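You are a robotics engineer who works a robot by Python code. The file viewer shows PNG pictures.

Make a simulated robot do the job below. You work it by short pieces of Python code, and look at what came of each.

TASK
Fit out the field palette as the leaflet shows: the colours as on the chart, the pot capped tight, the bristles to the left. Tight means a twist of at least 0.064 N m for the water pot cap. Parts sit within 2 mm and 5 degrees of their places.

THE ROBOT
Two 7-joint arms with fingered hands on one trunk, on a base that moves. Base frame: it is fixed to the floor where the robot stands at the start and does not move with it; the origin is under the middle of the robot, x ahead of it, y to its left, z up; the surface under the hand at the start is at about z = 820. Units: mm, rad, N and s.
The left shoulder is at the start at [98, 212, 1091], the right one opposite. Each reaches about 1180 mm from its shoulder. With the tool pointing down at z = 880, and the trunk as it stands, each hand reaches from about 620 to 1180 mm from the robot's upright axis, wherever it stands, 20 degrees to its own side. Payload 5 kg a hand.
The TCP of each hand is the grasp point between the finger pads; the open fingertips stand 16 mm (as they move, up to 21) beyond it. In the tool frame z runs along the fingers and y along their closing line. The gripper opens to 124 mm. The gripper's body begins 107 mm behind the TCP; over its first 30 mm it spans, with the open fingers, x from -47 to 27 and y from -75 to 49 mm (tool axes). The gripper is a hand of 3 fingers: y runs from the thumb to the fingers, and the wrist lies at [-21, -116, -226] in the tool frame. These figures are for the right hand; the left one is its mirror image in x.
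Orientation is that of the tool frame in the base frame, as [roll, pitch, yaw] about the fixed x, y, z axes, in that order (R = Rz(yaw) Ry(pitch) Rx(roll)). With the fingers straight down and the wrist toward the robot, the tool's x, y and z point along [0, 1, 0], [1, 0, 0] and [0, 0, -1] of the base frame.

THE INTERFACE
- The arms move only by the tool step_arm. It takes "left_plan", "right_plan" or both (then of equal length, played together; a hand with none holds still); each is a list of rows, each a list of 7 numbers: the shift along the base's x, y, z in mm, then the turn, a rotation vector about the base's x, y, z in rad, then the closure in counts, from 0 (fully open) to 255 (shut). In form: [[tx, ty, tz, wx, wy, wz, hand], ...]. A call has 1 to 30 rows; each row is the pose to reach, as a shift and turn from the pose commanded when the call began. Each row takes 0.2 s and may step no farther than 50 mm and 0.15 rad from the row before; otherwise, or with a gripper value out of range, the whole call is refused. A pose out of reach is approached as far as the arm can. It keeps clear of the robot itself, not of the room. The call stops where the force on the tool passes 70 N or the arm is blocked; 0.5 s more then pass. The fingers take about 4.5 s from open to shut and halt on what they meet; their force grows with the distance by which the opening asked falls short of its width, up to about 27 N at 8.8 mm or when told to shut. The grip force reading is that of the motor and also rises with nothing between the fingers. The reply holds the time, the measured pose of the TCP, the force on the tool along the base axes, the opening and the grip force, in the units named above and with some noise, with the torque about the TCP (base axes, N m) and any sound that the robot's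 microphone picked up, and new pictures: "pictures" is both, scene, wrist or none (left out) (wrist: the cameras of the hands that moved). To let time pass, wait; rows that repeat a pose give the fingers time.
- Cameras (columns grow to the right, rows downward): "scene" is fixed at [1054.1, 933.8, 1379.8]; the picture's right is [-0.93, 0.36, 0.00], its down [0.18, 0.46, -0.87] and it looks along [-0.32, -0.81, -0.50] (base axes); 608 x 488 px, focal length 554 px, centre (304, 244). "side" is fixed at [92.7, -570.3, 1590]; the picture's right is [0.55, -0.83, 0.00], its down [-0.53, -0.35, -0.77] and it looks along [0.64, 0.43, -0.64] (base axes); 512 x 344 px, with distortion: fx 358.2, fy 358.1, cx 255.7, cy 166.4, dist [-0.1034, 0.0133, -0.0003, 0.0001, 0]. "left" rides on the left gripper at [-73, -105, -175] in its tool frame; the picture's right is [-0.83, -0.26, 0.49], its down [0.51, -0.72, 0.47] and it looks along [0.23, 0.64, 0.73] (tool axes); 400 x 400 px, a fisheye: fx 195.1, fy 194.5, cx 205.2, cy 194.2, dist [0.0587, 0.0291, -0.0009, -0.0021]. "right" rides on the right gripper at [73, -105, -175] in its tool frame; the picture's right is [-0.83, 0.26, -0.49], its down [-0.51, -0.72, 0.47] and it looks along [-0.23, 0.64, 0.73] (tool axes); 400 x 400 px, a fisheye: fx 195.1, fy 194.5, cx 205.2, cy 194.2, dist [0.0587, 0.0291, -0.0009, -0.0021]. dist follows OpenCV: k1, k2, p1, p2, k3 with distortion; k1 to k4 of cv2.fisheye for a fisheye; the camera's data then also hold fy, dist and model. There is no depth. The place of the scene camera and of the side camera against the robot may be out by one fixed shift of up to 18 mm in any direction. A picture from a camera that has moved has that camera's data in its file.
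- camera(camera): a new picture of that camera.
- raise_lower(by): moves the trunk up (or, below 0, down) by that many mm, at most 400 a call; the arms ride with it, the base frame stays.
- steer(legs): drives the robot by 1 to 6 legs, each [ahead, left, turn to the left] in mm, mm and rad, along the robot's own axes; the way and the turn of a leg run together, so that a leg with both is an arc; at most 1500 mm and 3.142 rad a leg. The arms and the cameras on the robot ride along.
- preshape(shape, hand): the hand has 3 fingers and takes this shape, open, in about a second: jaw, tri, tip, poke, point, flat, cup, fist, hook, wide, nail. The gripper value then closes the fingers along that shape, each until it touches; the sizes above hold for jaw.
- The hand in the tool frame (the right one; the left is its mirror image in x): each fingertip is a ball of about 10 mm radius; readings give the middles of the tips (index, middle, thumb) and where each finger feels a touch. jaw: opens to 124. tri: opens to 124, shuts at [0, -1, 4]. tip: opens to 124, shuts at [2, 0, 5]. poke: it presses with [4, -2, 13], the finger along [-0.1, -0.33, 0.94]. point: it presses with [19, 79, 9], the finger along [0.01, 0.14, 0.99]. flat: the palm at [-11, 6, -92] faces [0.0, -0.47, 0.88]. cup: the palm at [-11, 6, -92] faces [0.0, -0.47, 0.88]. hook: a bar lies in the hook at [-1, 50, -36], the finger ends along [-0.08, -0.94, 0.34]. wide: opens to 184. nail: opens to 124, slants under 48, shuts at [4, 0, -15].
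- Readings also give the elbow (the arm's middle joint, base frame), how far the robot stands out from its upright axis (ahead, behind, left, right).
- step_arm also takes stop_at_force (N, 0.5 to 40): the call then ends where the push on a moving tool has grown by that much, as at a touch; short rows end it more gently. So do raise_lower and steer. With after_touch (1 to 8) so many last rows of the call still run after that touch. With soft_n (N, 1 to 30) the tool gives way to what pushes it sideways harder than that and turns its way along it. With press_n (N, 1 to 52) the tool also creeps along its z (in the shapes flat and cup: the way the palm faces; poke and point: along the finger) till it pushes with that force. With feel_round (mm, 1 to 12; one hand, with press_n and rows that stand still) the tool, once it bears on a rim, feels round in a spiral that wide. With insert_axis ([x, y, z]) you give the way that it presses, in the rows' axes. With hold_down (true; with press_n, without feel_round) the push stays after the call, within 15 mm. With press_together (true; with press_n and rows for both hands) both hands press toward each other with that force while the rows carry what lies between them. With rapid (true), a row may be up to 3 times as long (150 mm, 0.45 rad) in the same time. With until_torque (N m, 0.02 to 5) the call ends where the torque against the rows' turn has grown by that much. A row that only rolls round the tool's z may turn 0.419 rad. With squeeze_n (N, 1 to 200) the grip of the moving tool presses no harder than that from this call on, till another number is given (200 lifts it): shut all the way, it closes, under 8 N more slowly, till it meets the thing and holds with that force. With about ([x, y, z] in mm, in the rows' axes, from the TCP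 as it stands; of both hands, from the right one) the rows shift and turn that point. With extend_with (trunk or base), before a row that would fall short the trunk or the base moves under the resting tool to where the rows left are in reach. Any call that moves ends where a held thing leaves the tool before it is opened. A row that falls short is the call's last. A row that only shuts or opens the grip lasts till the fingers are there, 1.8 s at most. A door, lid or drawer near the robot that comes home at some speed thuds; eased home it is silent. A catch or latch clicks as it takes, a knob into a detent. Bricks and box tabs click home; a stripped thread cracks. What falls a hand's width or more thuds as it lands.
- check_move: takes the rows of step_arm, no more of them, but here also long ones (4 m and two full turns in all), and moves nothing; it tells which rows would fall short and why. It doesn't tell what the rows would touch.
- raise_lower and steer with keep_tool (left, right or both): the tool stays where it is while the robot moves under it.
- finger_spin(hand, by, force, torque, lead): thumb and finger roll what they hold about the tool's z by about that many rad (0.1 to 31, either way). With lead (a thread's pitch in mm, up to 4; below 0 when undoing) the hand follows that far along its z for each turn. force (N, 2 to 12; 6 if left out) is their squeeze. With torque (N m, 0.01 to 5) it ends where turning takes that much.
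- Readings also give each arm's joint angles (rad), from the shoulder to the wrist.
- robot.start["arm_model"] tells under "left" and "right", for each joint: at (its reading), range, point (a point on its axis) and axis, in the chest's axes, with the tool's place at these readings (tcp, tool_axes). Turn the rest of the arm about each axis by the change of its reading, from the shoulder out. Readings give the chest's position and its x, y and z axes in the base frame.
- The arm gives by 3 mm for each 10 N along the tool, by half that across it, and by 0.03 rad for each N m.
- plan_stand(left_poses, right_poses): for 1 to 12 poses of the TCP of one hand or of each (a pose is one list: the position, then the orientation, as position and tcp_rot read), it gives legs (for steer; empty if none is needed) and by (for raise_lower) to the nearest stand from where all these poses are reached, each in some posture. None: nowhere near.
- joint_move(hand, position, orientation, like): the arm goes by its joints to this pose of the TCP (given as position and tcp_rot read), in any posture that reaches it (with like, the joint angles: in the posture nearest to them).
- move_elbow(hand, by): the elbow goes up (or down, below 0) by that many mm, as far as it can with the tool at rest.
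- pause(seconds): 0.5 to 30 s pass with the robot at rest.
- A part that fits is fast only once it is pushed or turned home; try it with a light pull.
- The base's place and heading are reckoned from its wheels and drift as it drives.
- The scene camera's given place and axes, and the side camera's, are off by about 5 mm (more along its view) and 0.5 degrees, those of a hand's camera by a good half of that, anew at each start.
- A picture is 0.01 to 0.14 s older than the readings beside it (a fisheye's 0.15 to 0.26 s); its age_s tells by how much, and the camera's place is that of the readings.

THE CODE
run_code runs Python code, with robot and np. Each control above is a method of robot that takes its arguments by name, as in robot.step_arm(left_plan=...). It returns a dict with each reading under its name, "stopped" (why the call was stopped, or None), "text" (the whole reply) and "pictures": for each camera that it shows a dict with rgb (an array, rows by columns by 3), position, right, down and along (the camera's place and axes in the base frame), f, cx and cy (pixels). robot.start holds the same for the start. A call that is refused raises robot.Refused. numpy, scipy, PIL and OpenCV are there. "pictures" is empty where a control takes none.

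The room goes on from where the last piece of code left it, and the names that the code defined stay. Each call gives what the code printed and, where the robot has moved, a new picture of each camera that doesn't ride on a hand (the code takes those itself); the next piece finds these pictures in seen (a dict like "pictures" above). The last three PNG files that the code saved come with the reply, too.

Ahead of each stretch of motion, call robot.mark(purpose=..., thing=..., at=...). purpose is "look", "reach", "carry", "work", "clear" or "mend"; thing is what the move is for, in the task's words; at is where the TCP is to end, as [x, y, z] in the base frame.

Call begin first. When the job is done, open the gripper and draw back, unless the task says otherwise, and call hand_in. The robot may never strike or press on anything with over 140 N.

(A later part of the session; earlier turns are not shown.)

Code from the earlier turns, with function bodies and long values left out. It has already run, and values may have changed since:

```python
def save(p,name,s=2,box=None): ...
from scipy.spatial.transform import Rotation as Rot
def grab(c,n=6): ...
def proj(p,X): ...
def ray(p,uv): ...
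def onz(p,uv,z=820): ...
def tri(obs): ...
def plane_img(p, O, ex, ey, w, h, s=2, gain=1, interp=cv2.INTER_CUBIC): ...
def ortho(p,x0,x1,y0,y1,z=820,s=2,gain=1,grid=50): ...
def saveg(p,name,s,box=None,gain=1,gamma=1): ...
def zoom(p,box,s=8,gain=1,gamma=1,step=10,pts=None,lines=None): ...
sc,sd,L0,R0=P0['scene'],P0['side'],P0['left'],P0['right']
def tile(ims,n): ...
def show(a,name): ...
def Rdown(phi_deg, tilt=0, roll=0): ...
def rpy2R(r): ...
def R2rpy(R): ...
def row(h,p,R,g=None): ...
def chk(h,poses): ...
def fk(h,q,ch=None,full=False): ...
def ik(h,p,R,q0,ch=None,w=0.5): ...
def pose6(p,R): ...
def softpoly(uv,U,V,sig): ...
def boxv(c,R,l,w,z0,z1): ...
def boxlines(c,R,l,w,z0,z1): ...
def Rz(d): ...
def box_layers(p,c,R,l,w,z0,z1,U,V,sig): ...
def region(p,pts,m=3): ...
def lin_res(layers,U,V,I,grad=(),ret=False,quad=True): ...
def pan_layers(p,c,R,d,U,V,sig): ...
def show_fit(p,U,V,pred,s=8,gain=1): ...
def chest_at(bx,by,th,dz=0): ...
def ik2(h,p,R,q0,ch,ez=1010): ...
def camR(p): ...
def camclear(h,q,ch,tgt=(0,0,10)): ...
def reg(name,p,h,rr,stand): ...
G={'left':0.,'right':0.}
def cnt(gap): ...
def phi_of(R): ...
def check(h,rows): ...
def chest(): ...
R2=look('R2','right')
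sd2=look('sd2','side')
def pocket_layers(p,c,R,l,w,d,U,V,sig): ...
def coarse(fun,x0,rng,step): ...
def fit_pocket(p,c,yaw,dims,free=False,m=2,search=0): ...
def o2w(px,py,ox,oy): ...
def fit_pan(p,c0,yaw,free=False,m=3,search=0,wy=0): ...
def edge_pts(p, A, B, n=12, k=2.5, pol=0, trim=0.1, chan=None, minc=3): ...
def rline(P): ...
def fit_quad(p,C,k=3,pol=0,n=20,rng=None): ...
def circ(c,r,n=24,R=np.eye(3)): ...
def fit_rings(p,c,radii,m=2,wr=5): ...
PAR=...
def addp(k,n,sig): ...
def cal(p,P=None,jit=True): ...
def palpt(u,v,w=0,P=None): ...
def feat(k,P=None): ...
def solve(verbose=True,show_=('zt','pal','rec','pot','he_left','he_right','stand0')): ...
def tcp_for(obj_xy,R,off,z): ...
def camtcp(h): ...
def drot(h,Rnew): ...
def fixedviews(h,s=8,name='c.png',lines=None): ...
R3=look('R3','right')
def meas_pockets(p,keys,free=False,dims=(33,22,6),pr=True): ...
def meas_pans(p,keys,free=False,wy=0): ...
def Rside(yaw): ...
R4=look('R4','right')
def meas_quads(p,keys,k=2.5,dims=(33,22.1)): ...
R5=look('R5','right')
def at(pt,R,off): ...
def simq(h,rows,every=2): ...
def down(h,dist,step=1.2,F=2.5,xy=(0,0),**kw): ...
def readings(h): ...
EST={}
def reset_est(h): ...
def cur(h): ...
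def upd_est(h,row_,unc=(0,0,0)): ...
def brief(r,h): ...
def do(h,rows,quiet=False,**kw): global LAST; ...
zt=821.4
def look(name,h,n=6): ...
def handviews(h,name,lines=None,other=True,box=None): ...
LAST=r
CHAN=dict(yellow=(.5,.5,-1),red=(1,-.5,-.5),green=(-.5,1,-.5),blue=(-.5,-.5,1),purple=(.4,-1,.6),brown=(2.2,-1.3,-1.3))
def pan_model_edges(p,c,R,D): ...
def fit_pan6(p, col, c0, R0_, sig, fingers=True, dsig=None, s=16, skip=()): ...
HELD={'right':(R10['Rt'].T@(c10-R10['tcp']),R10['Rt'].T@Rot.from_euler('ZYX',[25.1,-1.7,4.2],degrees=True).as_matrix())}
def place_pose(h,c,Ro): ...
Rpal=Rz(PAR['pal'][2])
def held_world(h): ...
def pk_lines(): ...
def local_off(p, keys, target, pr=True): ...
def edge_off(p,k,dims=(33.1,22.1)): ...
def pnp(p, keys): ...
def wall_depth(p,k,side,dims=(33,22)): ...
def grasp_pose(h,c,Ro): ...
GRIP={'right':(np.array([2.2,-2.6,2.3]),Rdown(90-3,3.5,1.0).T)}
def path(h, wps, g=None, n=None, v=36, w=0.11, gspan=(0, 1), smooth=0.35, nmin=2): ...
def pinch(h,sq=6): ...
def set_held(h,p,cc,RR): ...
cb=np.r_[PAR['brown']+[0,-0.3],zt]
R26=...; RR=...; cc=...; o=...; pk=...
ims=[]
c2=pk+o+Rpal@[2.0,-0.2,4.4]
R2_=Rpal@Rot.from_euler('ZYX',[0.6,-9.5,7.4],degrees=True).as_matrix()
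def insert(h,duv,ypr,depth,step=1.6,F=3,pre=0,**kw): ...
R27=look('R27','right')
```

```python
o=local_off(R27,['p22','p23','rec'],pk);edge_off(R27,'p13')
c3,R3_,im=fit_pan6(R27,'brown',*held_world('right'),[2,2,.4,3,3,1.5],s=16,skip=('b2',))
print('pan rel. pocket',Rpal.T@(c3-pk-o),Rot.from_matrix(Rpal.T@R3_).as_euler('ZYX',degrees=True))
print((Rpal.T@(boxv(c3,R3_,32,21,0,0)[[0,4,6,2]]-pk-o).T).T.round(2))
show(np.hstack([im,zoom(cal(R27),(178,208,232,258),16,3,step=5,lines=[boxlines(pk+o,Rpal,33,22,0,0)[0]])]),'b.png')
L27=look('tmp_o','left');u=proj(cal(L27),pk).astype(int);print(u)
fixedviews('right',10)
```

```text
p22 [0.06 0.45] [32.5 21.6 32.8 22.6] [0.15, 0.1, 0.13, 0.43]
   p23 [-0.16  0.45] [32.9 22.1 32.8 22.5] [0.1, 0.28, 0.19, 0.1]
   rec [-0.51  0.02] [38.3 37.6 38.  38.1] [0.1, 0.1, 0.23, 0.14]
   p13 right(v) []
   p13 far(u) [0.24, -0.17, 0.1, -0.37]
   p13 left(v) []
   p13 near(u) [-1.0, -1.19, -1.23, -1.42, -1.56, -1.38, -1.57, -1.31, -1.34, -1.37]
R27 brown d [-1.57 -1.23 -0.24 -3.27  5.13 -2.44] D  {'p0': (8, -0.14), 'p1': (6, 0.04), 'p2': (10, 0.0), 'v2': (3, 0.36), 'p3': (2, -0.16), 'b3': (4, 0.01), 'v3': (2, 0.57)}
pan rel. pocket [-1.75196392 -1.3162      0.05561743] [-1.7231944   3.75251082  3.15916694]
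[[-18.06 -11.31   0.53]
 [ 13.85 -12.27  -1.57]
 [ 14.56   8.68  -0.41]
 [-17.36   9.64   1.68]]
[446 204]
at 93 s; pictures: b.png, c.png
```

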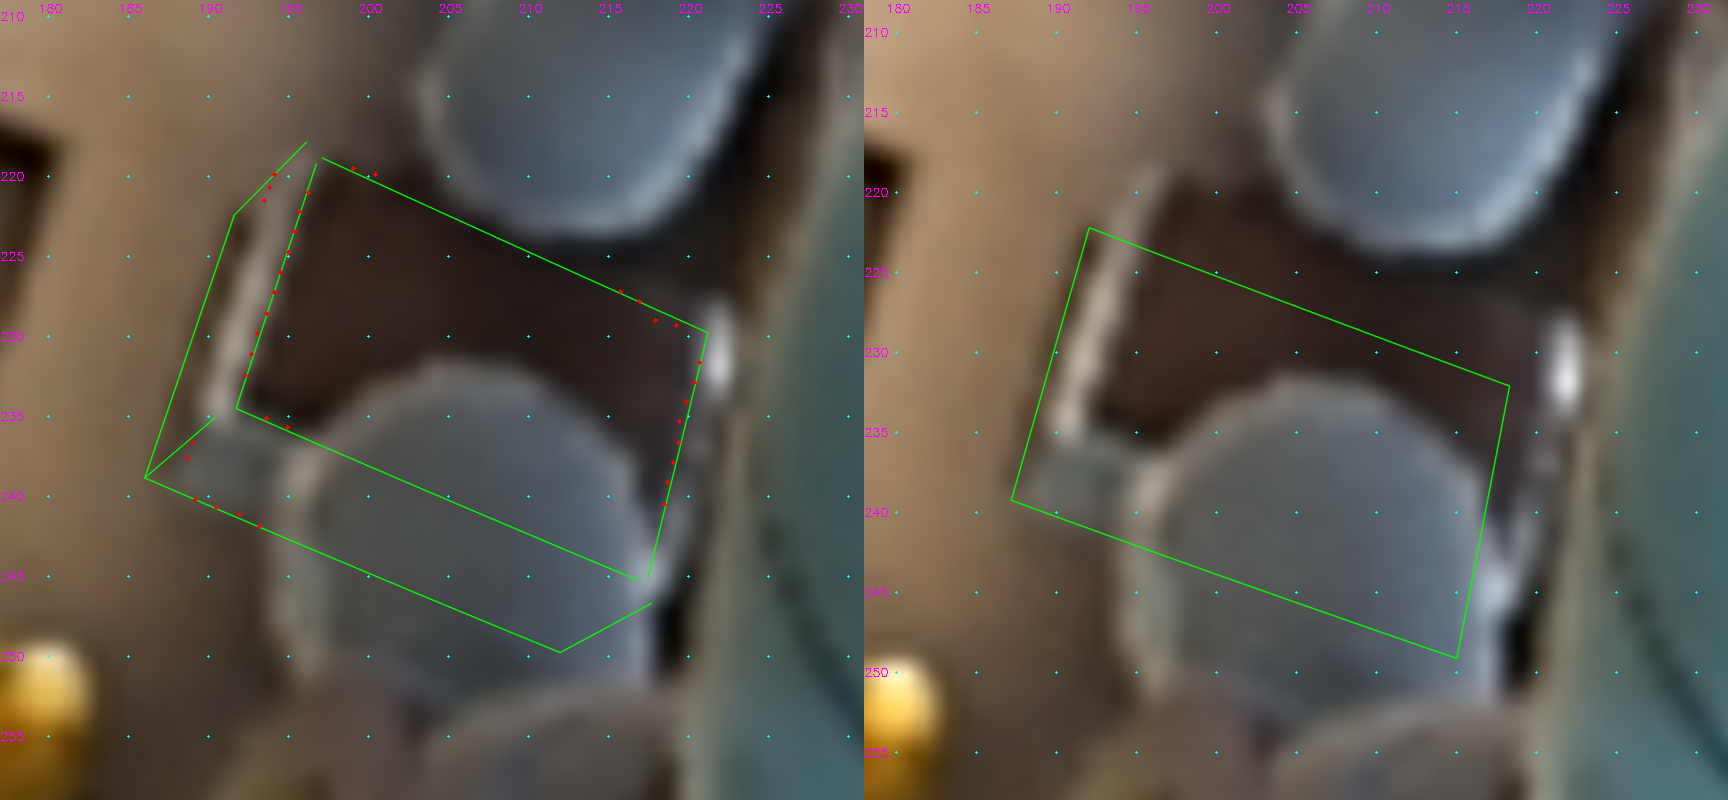

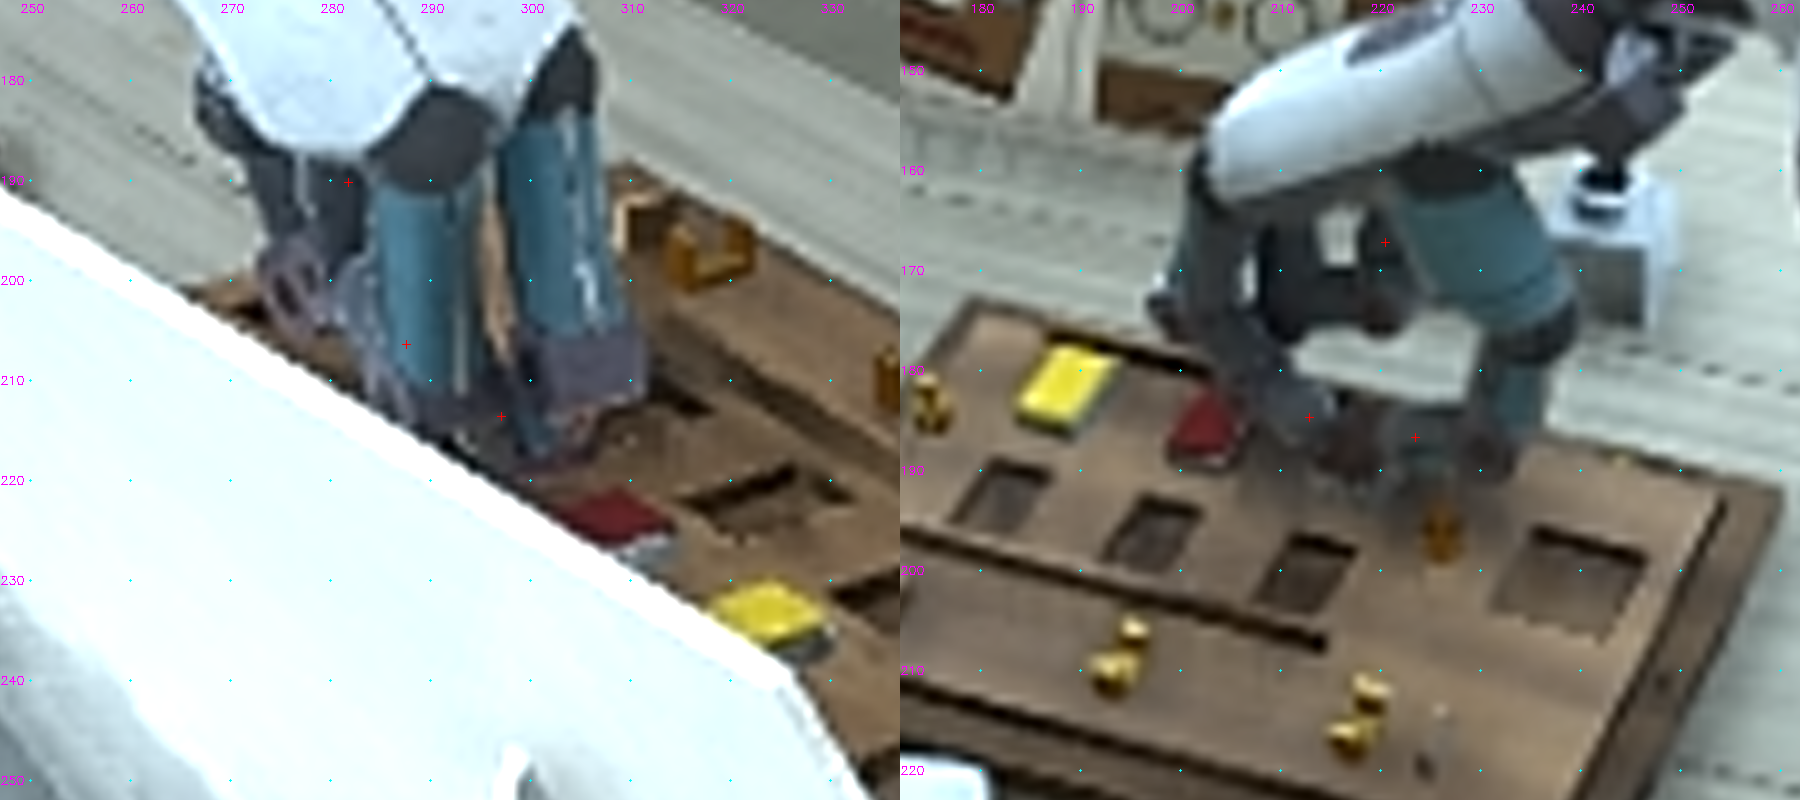

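```python
d=Rpal@[-0.15,1.2,0]
rows=[[d[0]*.5,d[1]*.5,1.0,0,0,0,255],[d[0],d[1],0.6,0,0,0,255]]+[[d[0],d[1],-z,0,0,0,255] for z in(0.5,1.7,2.9,4.0)]
r=do('right',rows,stop_at_force=3)
print('pan rel pocket',Rpal.T@(held_world('right')[0]-pk-o))
R28=look('R28','right');print(pnp(R28,['p21','p22','p23','rec']).round(2))
show(np.hstack([zoom(R27,(170,185,230,255),13,2.8,step=5),zoom(R28,(170,185,230,255),13,2.8,step=5)]),'a.png')
```

```text
right t 95.0 stop: stopped in row 6 (right hand): the force on the tool changed by as much as was asked; the commanded pose now lies on the row's line, as far along as the tool got pos [698.6, -40.6, 841.7] phi 100.57 z [-0.152 -0.028 -0.988] F [-0.4, -0.1, 1.5] T [0.02, 0.01, -0.02] gap 11.3 gf 6.1
   tips [[5.4, 13.8, -13.8], [-12.7, -2.3, -70.4], [4.8, -20.6, -15.1]] q [1.827, 1.312, -1.223, 2.105, 2.002, -1.18, -0.677] elbow [550.6, -525.9, 1045.9] chest [169.1, 45.0, 1103.5]
    {'right_touch': [[-0.7, 7.1, -6.4], None, [-2.4, -14.7, -6.5]], "right joints allow a turn about the tool's z of": [3.142, -2.793], 'stopped in row 6 (right hand)': "the force on the tool changed by as much as was asked; the commanded pose now lies on the row's line, as far along as the tool got"}
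   EST [698.49 -40.21 841.79] phi 100.60 [-0.152 -0.028 -0.988] cam [698.4 -39.8 841.9] fk [698.  -40.4 840.6]
   innov [-0.06  0.07  1.03]
pan rel pocket [-0.38607655  1.16427154 -2.49673545]
[698.35 -40.8  842.38]
at 95 s; pictures: scene, side, a.png
```

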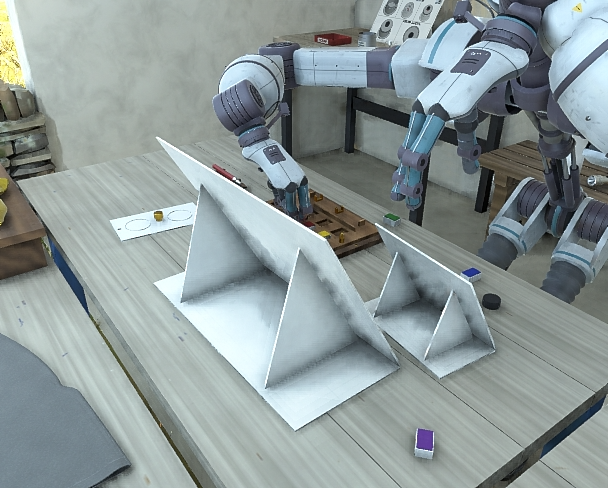

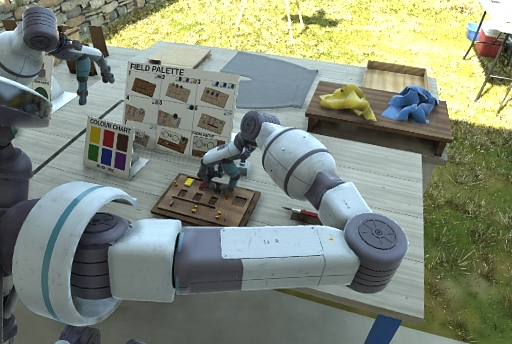

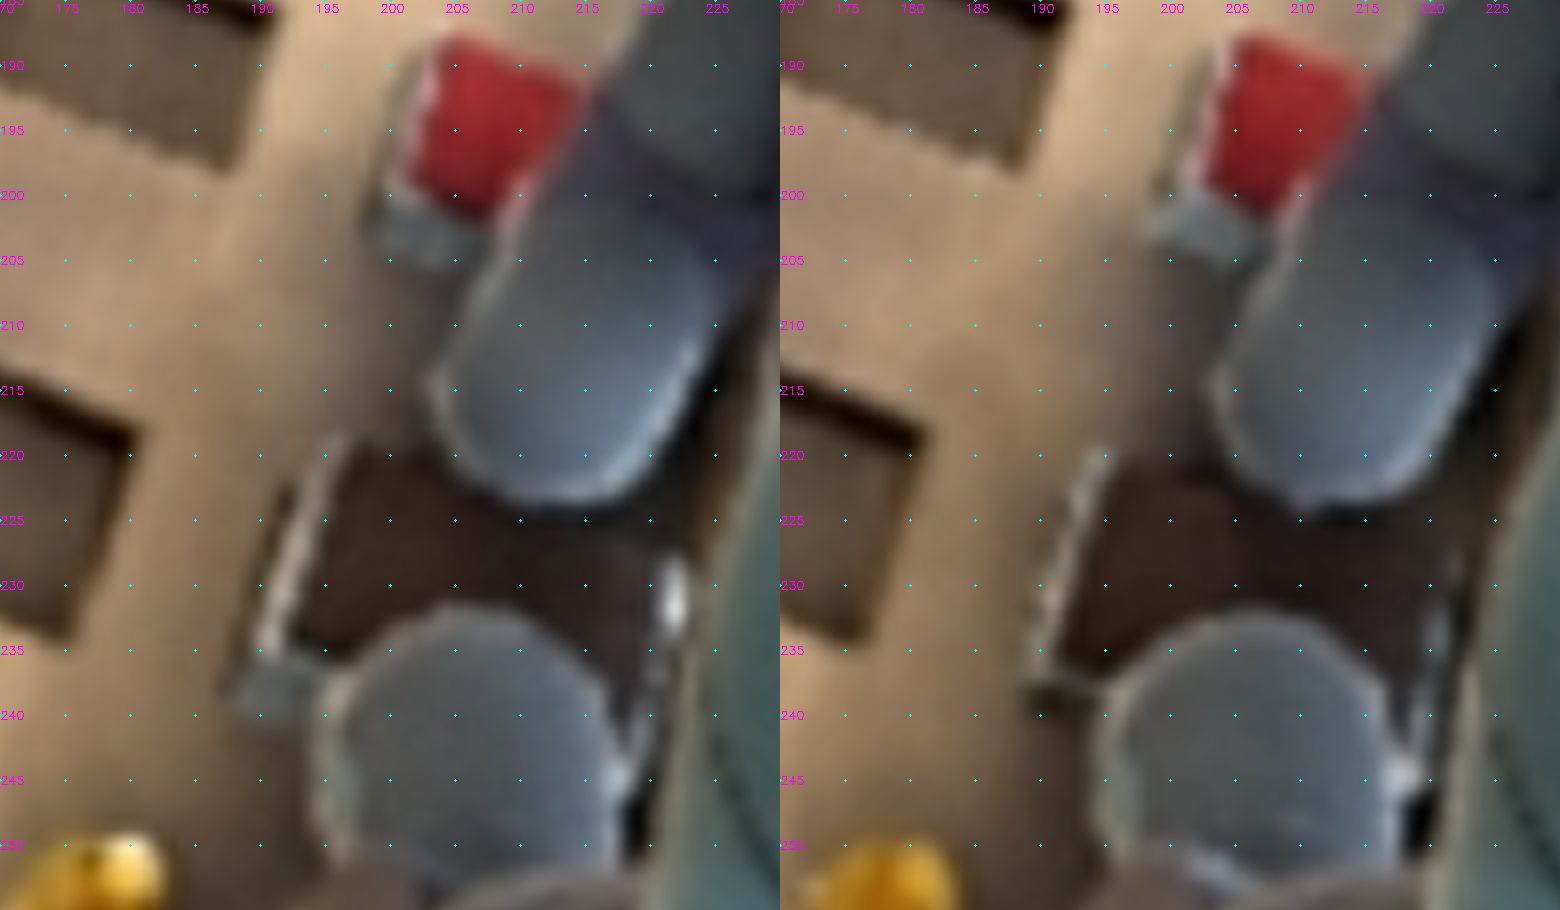

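```python
o=local_off(R28,['p22','p23','rec'],pk)
ims=[]
for pit in(-2,-9):
    c3,R3_,im=fit_pan6(R28,'brown',pk+o+[0,0,-3.5],Rpal@Rot.from_euler('ZYX',[0,pit,4],degrees=True).as_matrix(),[1,.4,1.5,3,5,.7],s=14,skip=('b2','b3','v2','v3'));ims.append(im)
    print('pan rel. pocket',Rpal.T@(c3-pk-o),Rot.from_matrix(Rpal.T@R3_).as_euler('ZYX',degrees=True))
    print((Rpal.T@(boxv(c3,R3_,32,21,0,0)[[0,4,6,2]]-pk-o).T).T.round(2))
show(np.hstack(ims),'b.png')
seat=lambda k:boxlines(feat(k)-[0,0,5.6],Rpal,29.5,18.6,14.8,14.8)[:1]
s_=look('tmp','scene',6);d_=look('tmp2','side',6)
show(np.hstack([zoom(cal(d_),(195,172,235,202),20,2,step=5),zoom(cal(d_),(195,172,235,202),20,2,step=5,lines=seat('p13')+seat('p12'))]),'c.png')
show(zoom(cal(R28),(178,208,232,258),16,4,step=5,lines=seat('p13')),'a.png')
```

```text
p22 [0.57 0.07] [32.7 21.9 32.7 22. ] [0.13, 0.1, 0.21, 0.36]
   p23 [0.21 0.3 ] [33.6 22.1 32.1 22.2] [0.1, 0.13, 0.1, 0.1]
   rec [-0.05  0.4 ] [38.  37.8 38.  38. ] [0.1, 0.1, 0.21, 0.1]
R28 brown d [-1.75  0.15 -0.87 -1.7   1.67  0.01] D  {'p0': (9, -0.09), 'p1': (3, 0.5), 'p2': (10, -0.01), 'p3': (1, 0.1)}
pan rel. pocket [-1.72139515  0.2121759  -4.41831666] [ 0.10400087 -0.3336988   2.29798352]
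[[-17.7  -10.31  -4.93]
 [ 14.3  -10.25  -4.75]
 [ 14.26  10.73  -3.9 ]
 [-17.74  10.67  -4.09]]
R28 brown d [-1.49  0.14 -1.23 -2.56  7.35 -0.07] D  {'p0': (9, -0.11), 'p1': (2, 0.29), 'p2': (10, -0.01), 'p3': (1, -0.03)}
pan rel. pocket [-1.28582229  0.22073629 -4.93789433] [ 0.2782385  -1.65204615  1.41352399]
[[-17.22 -10.35  -5.66]
 [ 14.77 -10.2   -4.74]
 [ 14.65  10.8   -4.22]
 [-17.34  10.64  -5.14]]
at 95 s; pictures: b.png, c.png, a.png
```

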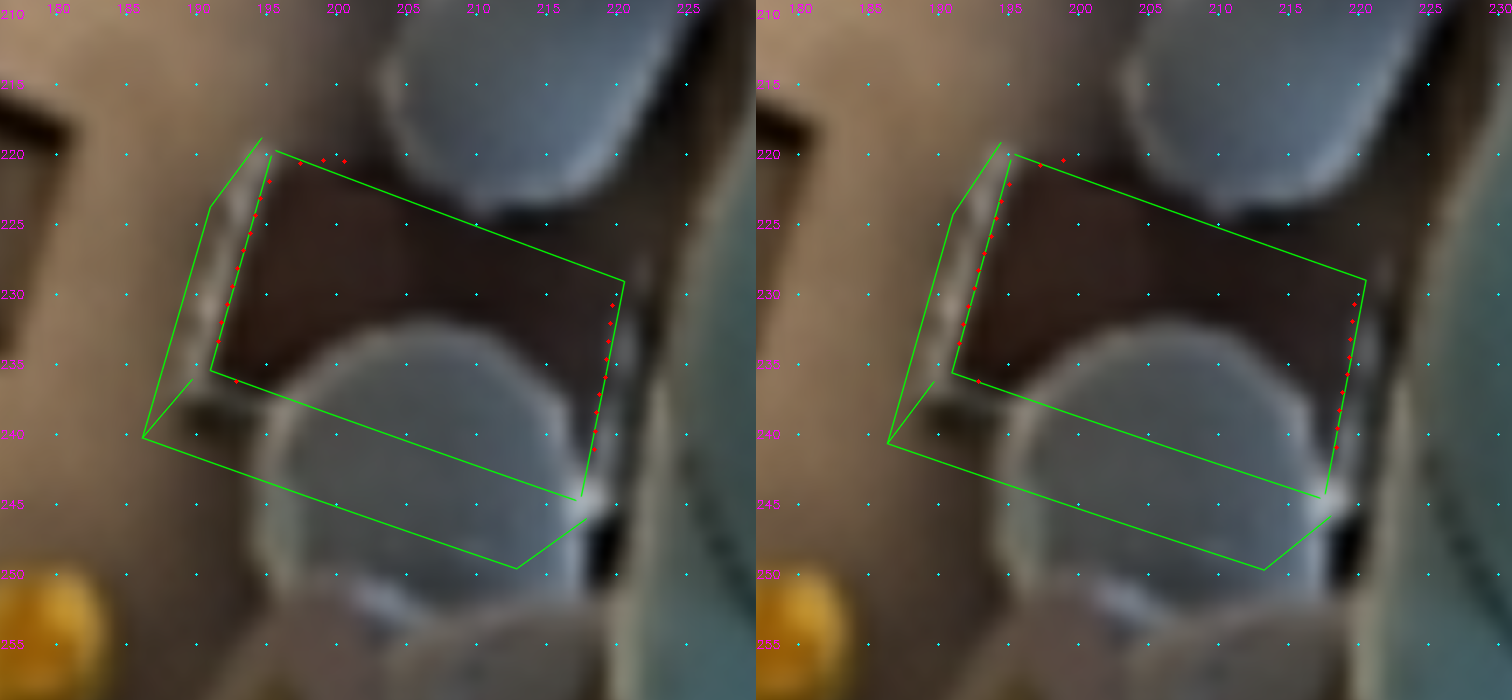

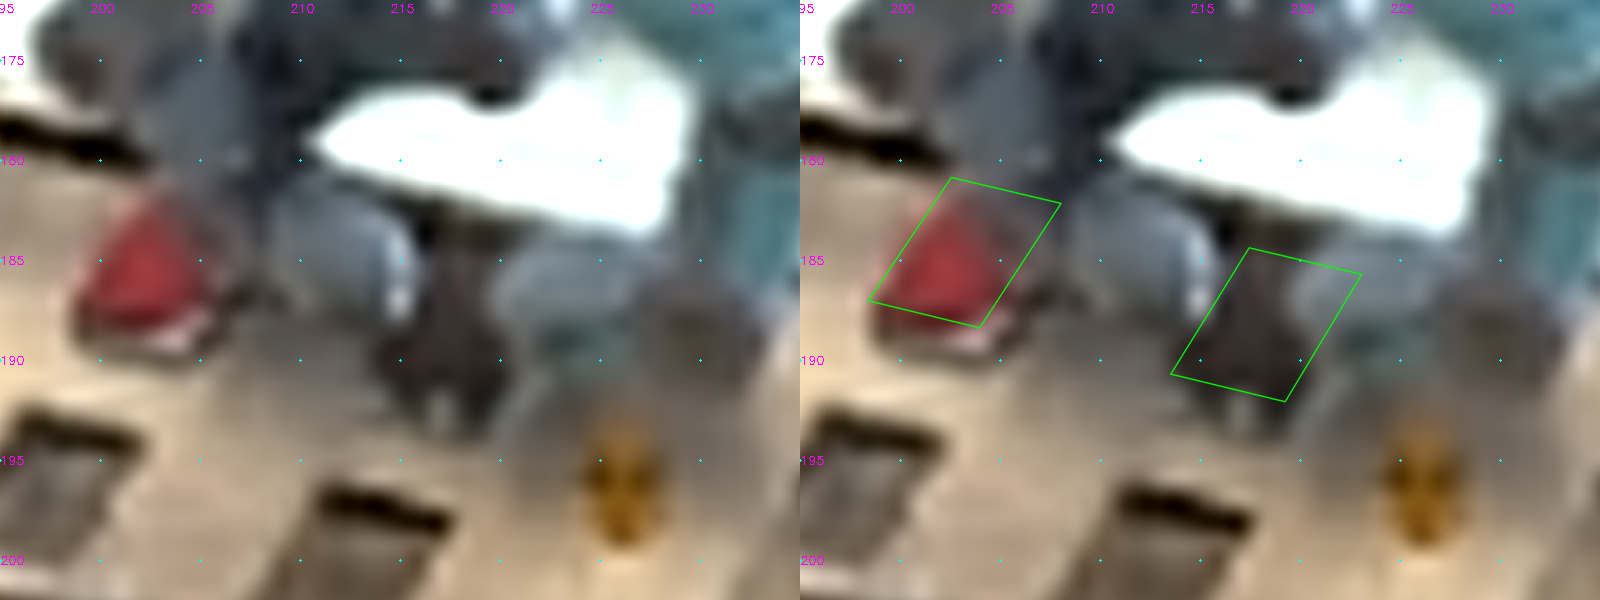

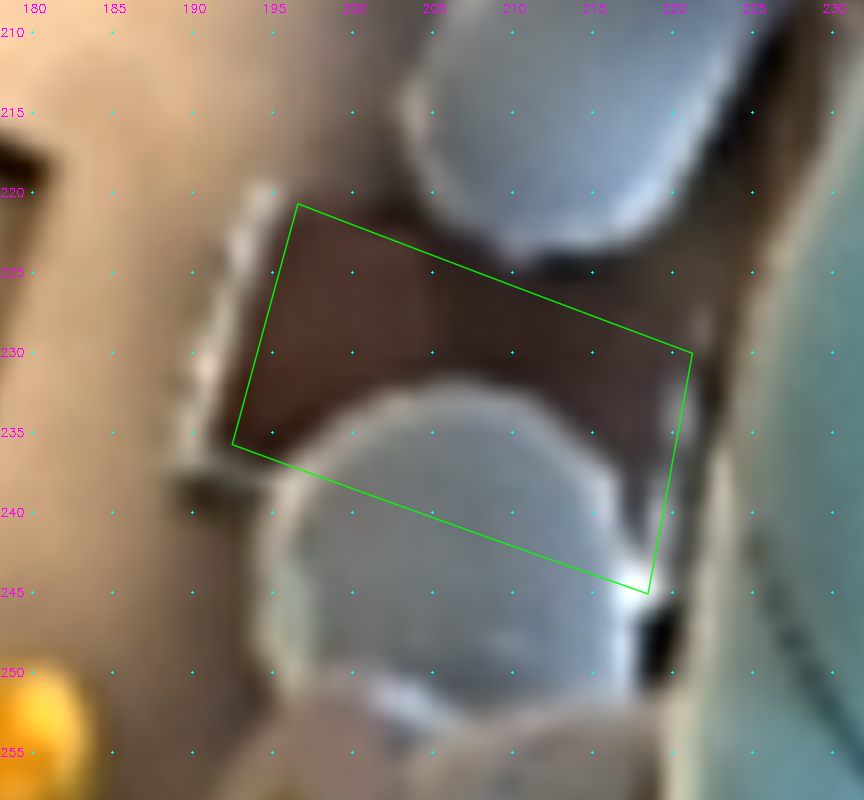

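```python
d=Rpal@[-0.9,0,0]
rows=[[d[0],d[1],0.2,0,0,0,255]]+[[d[0],d[1],-z,0,0,0,255] for z in(0.8,1.8,2.8,2.8,2.8)]
r=do('right',rows)
R29=look('R29','right');print(pnp(R29,['p21','p22','p23','rec']).round(2))
show(np.hstack([zoom(R28,(178,208,232,258),15,3.5,step=5),zoom(cal(R29),(178,208,232,258),15,3.5,step=5,lines=seat('p13'))]),'a.png')
```

```text
right t 96.2 stop: None pos [698.4, -40.4, 839.1] phi 100.57 z [-0.152 -0.028 -0.988] F [1.3, 0.2, 1.2] T [-0.03, -0.04, -0.02] gap 11.4 gf 6.0
   tips [[5.4, 13.8, -13.8], [-12.7, -2.3, -70.4], [3.5, -21.1, -16.7]] q [1.824, 1.312, -1.223, 2.105, 2.0, -1.178, -0.679] elbow [550.6, -525.9, 1045.9] chest [169.2, 45.1, 1103.4]
    {'left_mean force': [0.03, 0.05, -0.11], 'right_mean force': [0.78, -0.91, 1.54], 'right_touch': [[0.1, 6.9, -6.3], None, [-0.2, -14.8, -6.5]], "right joints allow a turn about the tool's z of": [3.142, -2.793]}
   EST [697.87 -40.43 839.13] phi 100.60 [-0.152 -0.028 -0.988] cam [697.8 -40.4 839.4] fk [698.  -40.4 839.1]
   innov [0.5  0.01 0.28]
[698.27 -40.67 839.73]
at 96 s; pictures: scene, side, a.png
```

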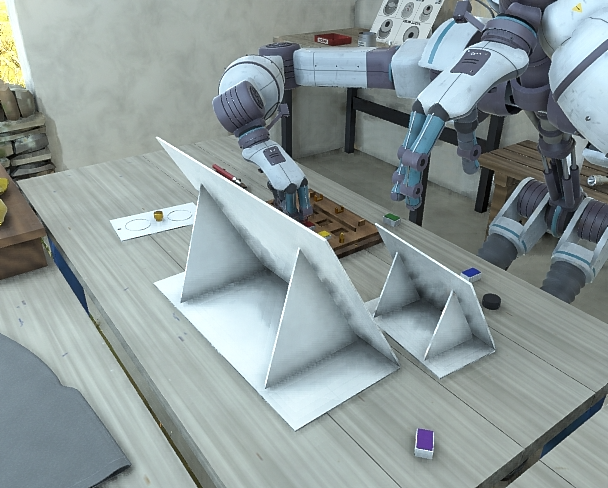

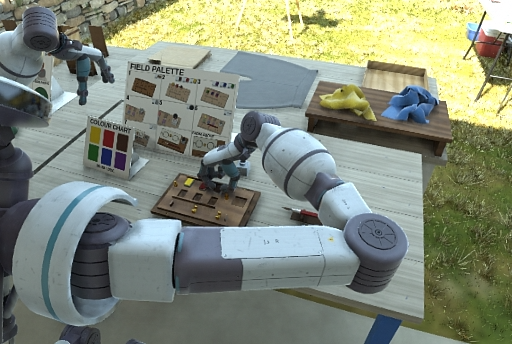

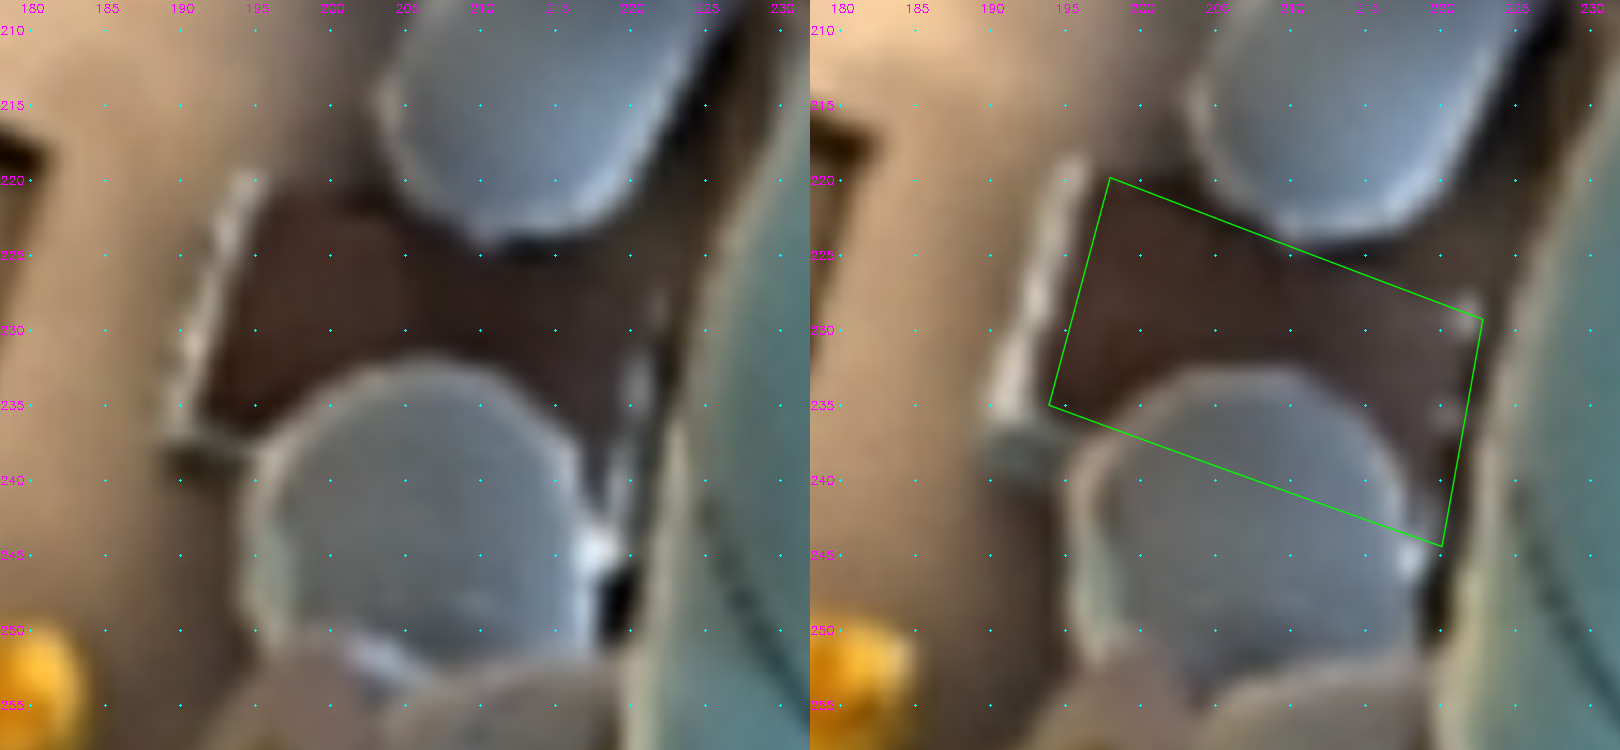

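```python
robot.mark(purpose='clear',thing='brown pan',at=[698,-40,880])
r=do('right',[[0.4,0,0.7,0,0,0,cnt(27)],[0.4,0,1.5,0,0,0,cnt(27)]])
R30=look('R30','right')
cc,RR,im=fit_pan6(R30,'brown',pk-[0,0,6],Rpal,[.4,.4,3,2,2,2],skip=('b2','b3','v0','v2','v3'));show(im,'b.png')
def potlines(c,yaw,w=36,h=36,hn=47,rn=10.5,R=None):
    R=Rz(yaw) if R is None else R;c=np.array(c,float)
    cl=lambda z:np.r_[circ(c+R@[0,0,z],rn,16,R),circ(c+R@[0,0,z],rn,16,R)[:1]]
    return boxlines(c,R,w,w,0,h)+[cl(hn),cl(h)]
def multi(views,X,half,lines,n=3,size=520,gain=2.0):
    ims=[]
    for p in views:
        q=cal(p);u=proj(q,X);hh=int(np.ceil(half*q['f']/np.linalg.norm(q['position']-X)*1.15));u=u.astype(int)
        ims.append(zoom(q,(u[0]-hh,u[1]-hh,u[0]+hh,u[1]+hh),size/(2*hh),gain if p['hand'] in('left','right') else 1.1,lines=lines))
    return tile(ims,n)
cp=np.r_[PAR['pot'][:2],zt]
show(multi([R2,R3,R4,R5,sd2,R0],cp+[0,0,24],42,potlines(cp,22)),'a.png')
```

```text
right t 97.7 stop: None pos [698.9, -41.0, 840.8] phi 100.57 z [-0.152 -0.028 -0.988] F [-0.6, -0.2, -0.8] T [0.01, -0.01, 0.02] gap 28.1 gf 0.1
   tips [[3.7, 23.1, -13.9], [-13.1, -4.0, -57.2], [2.4, -25.1, -17.1]] q [1.824, 1.312, -1.222, 2.105, 2.0, -1.178, -0.679] elbow [548.1, -524.0, 1048.9] chest [169.2, 45.1, 1103.5]
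    {"right joints allow a turn about the tool's z of": [3.142, -2.793]}
   EST [698.31 -40.51 840.64] phi 100.61 [-0.152 -0.028 -0.988] cam [697.9 -40.3 840.5] fk [698.3 -40.4 839.5]
   innov [ 0.13 -0.24  0.03]
R30 brown d [ 0.23 -0.45  6.03  1.74 -4.77  3.35] D  {'p0': (7, 0.57), 'p1': (5, -0.14), 'p2': (9, 0.23), 'p3': (4, -0.03)}
at 98 s; pictures: scene, side, b.png, a.png
```

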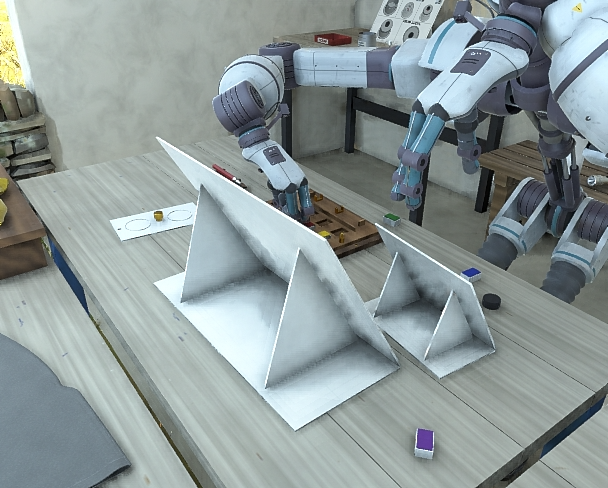

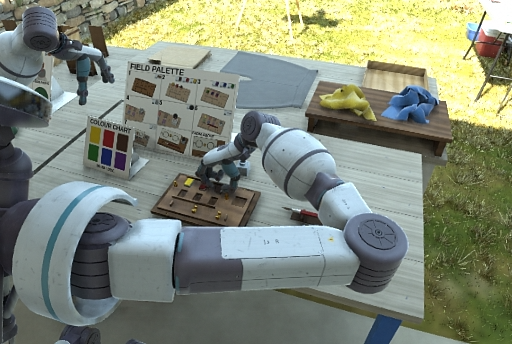

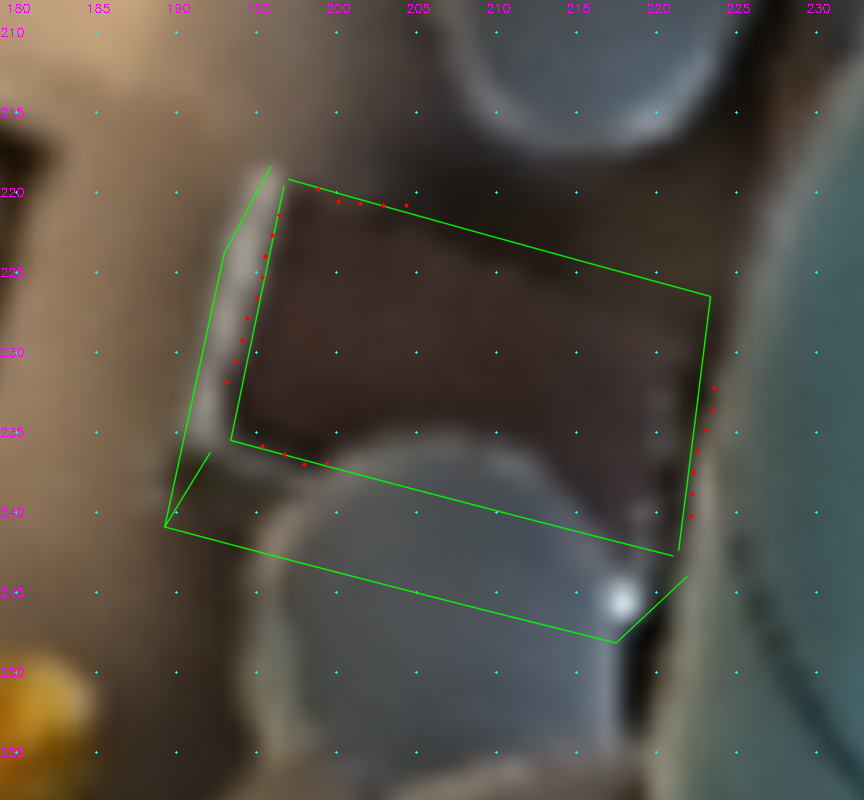

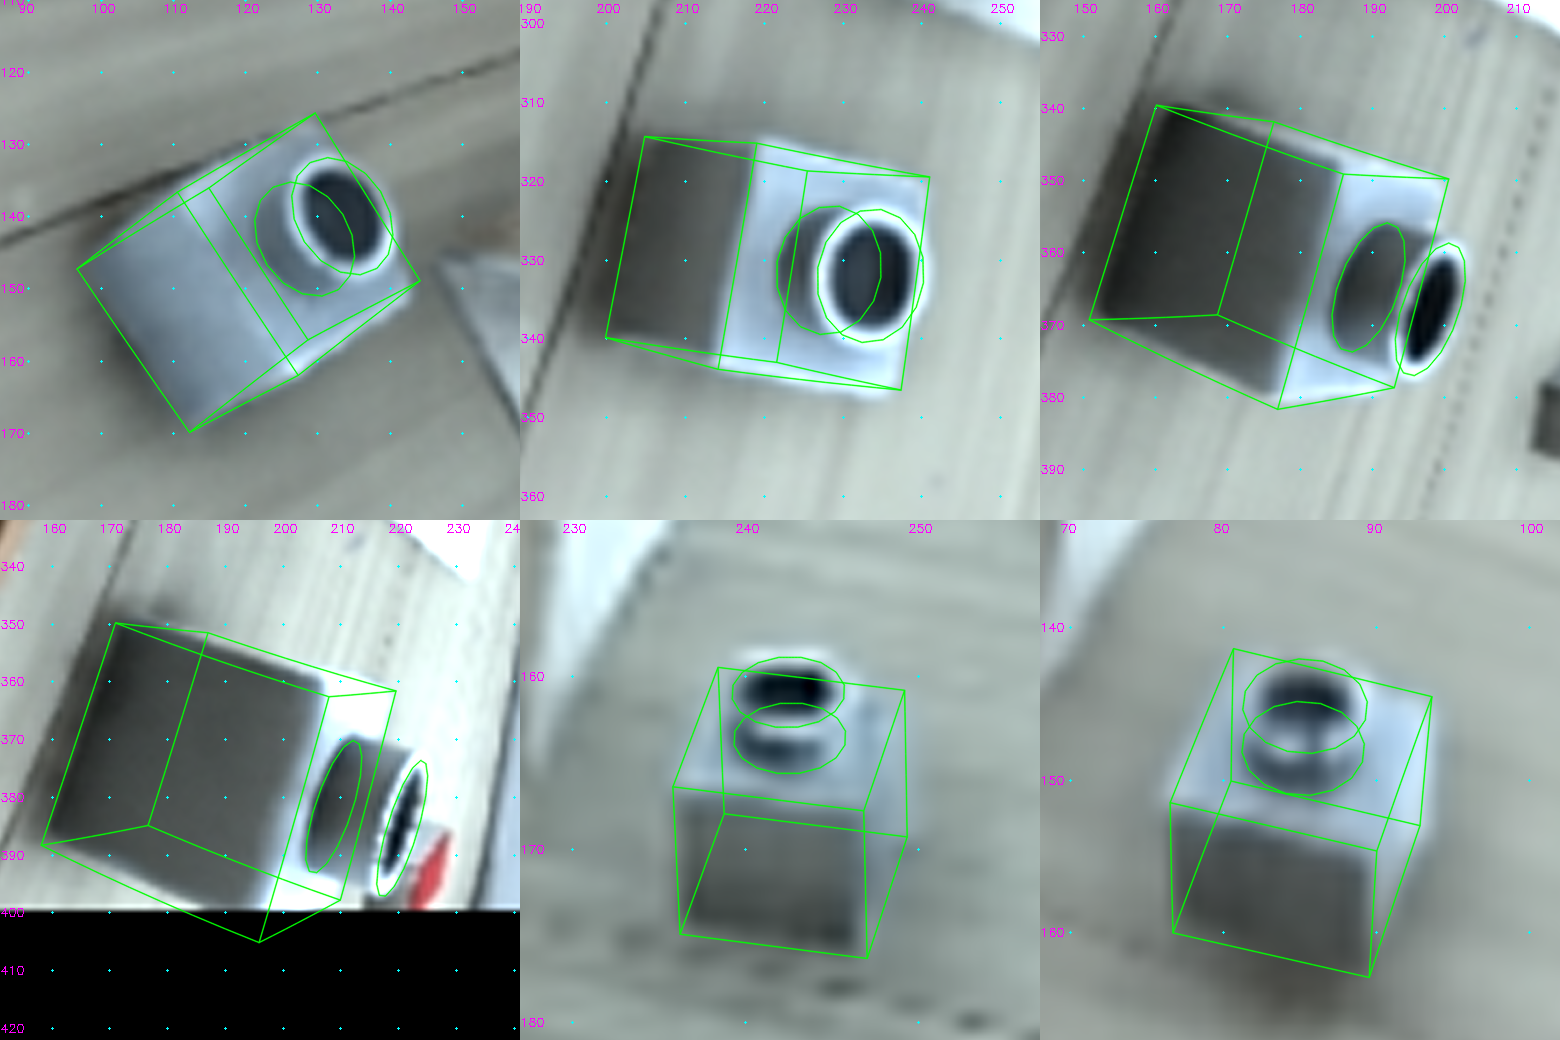

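```python
def do2(L,R,**kw):
    global LAST
    n=max(len(L),len(R));L=L+[L[-1]]*(n-len(L));R=R+[R[-1]]*(n-len(R))
    r=robot.step_arm(left_plan=L,right_plan=R,**kw);LAST=r
    for h,rows in(('left',L),('right',R)):
        G[h]=rows[-1][6];inn=upd_est(h,rows[-1],np.full(3,1e4 if r['stopped'] else 0.));brief(r,h);print('   innov',inn.round(2))
    return r
EST['left'][0]=np.array([646.2,370.6,1089.4])
GRIP['left']=(np.array([0.0,-2.6,2.8]),Rdown(-90+3,1.0,-1.0).T)
cg=np.r_[PAR['green'],zt];pg,Rg=grasp_pose('left',cg,Rz(111.1-180));print(pg,phi_of(Rg))
rowsL=path('left',[((600,270,1075),Rdown(-35)),((540,130,990),Rdown(-100)),(pg+[2,4,45],Rg),(pg+[0,0,0],Rg,13)],g=cnt(33),gspan=(0,0.75),v=36,w=0.135,smooth=0.8)
print(len(rowsL),check('left',rowsL));simq('left',rowsL)
p0,Rc_=cur('right')
rowsR=path('right',[(p0+[3,0,38],Rc_,15),((815,-62,925),Rdown(111))],v=30,smooth=0.6)
print(len(rowsR),check('right',rowsR));simq('right',rowsR,5)
```

```text
[488.83704475  13.28915808 824.1537709 ] -155.9
28 every row is in reach
0 [ 2.01  0.75 -0.77  2.21  1.18 -1.98  1.08] 0.0 [[354.0, 663.0, 1048.0], [526.0, 352.0, 1314.0]]
2 [ 1.97  0.75 -0.72  2.23  1.27 -1.88  0.9 ] 0.0 [[350.0, 663.0, 1036.0], [514.0, 355.0, 1310.0]]
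4 [ 1.93  0.73 -0.68  2.25  1.37 -1.79  0.71] 0.0 [[353.0, 659.0, 1022.0], [510.0, 357.0, 1306.0]]
6 [ 1.9   0.7  -0.65  2.24  1.48 -1.73  0.52] 0.0 [[362.0, 651.0, 1008.0], [514.0, 356.0, 1301.0]]
8 [ 1.86  0.66 -0.64  2.24  1.57 -1.69  0.33] 0.0 [[376.0, 638.0, 989.0], [523.0, 346.0, 1288.0]]
10 [ 1.82  0.6  -0.65  2.24  1.65 -1.67  0.14] 0.0 [[393.0, 619.0, 967.0], [536.0, 329.0, 1269.0]]
12 [ 1.78  0.53 -0.67  2.23  1.72 -1.67 -0.04] 0.0 [[413.0, 595.0, 947.0], [553.0, 303.0, 1249.0]]
14 [ 1.76  0.45 -0.71  2.21  1.79 -1.69 -0.22] 0.0 [[435.0, 565.0, 928.0], [570.0, 270.0, 1230.0]]
16 [ 1.73  0.37 -0.77  2.19  1.84 -1.73 -0.39] 0.0 [[456.0, 531.0, 909.0], [585.0, 229.0, 1206.0]]
18 [ 1.7   0.29 -0.84  2.16  1.87 -1.78 -0.57] 0.0 [[472.0, 495.0, 889.0], [598.0, 181.0, 1175.0]]
20 [ 1.67  0.2  -0.93  2.13  1.88 -1.84 -0.75] 0.0 [[486.0, 456.0, 872.0], [605.0, 126.0, 1143.0]]
22 [ 1.65  0.12 -1.03  2.09  1.88 -1.91 -0.92] 0.0 [[498.0, 416.0, 858.0], [606.0, 68.0, 1111.0]]
24 [ 1.62  0.09 -1.09  2.07  1.85 -1.94 -1.02] 0.0 [[497.0, 398.0, 845.0], [603.0, 39.0, 1083.0]]
26 [ 1.59  0.1  -1.12  2.06  1.8  -1.93 -1.06] 0.0 [[487.0, 400.0, 831.0], [602.0, 36.0, 1057.0]]
27 [ 1.58  0.1  -1.13  2.06  1.79 -1.93 -1.06] 0.0 [[484.0, 401.0, 828.0], [601.0, 36.0, 1051.0]]
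8 every row is in reach
0 [ 1.83  1.31 -1.22  2.1   2.01 -1.19 -0.67] 0.0 [[550.0, -525.0, 1048.0], [775.0, -144.0, 1067.0]]
5 [ 1.92  1.24 -1.15  1.92  2.07 -1.36 -0.86] 0.0 [[578.0, -503.0, 1055.0], [843.0, -156.0, 1133.0]]
7 [ 1.95  1.2  -1.14  1.82  2.07 -1.42 -0.98] 0.0 [[592.0, -489.0, 1056.0], [877.0, -163.0, 1150.0]]
at 98 s; pictures: scene, side
```

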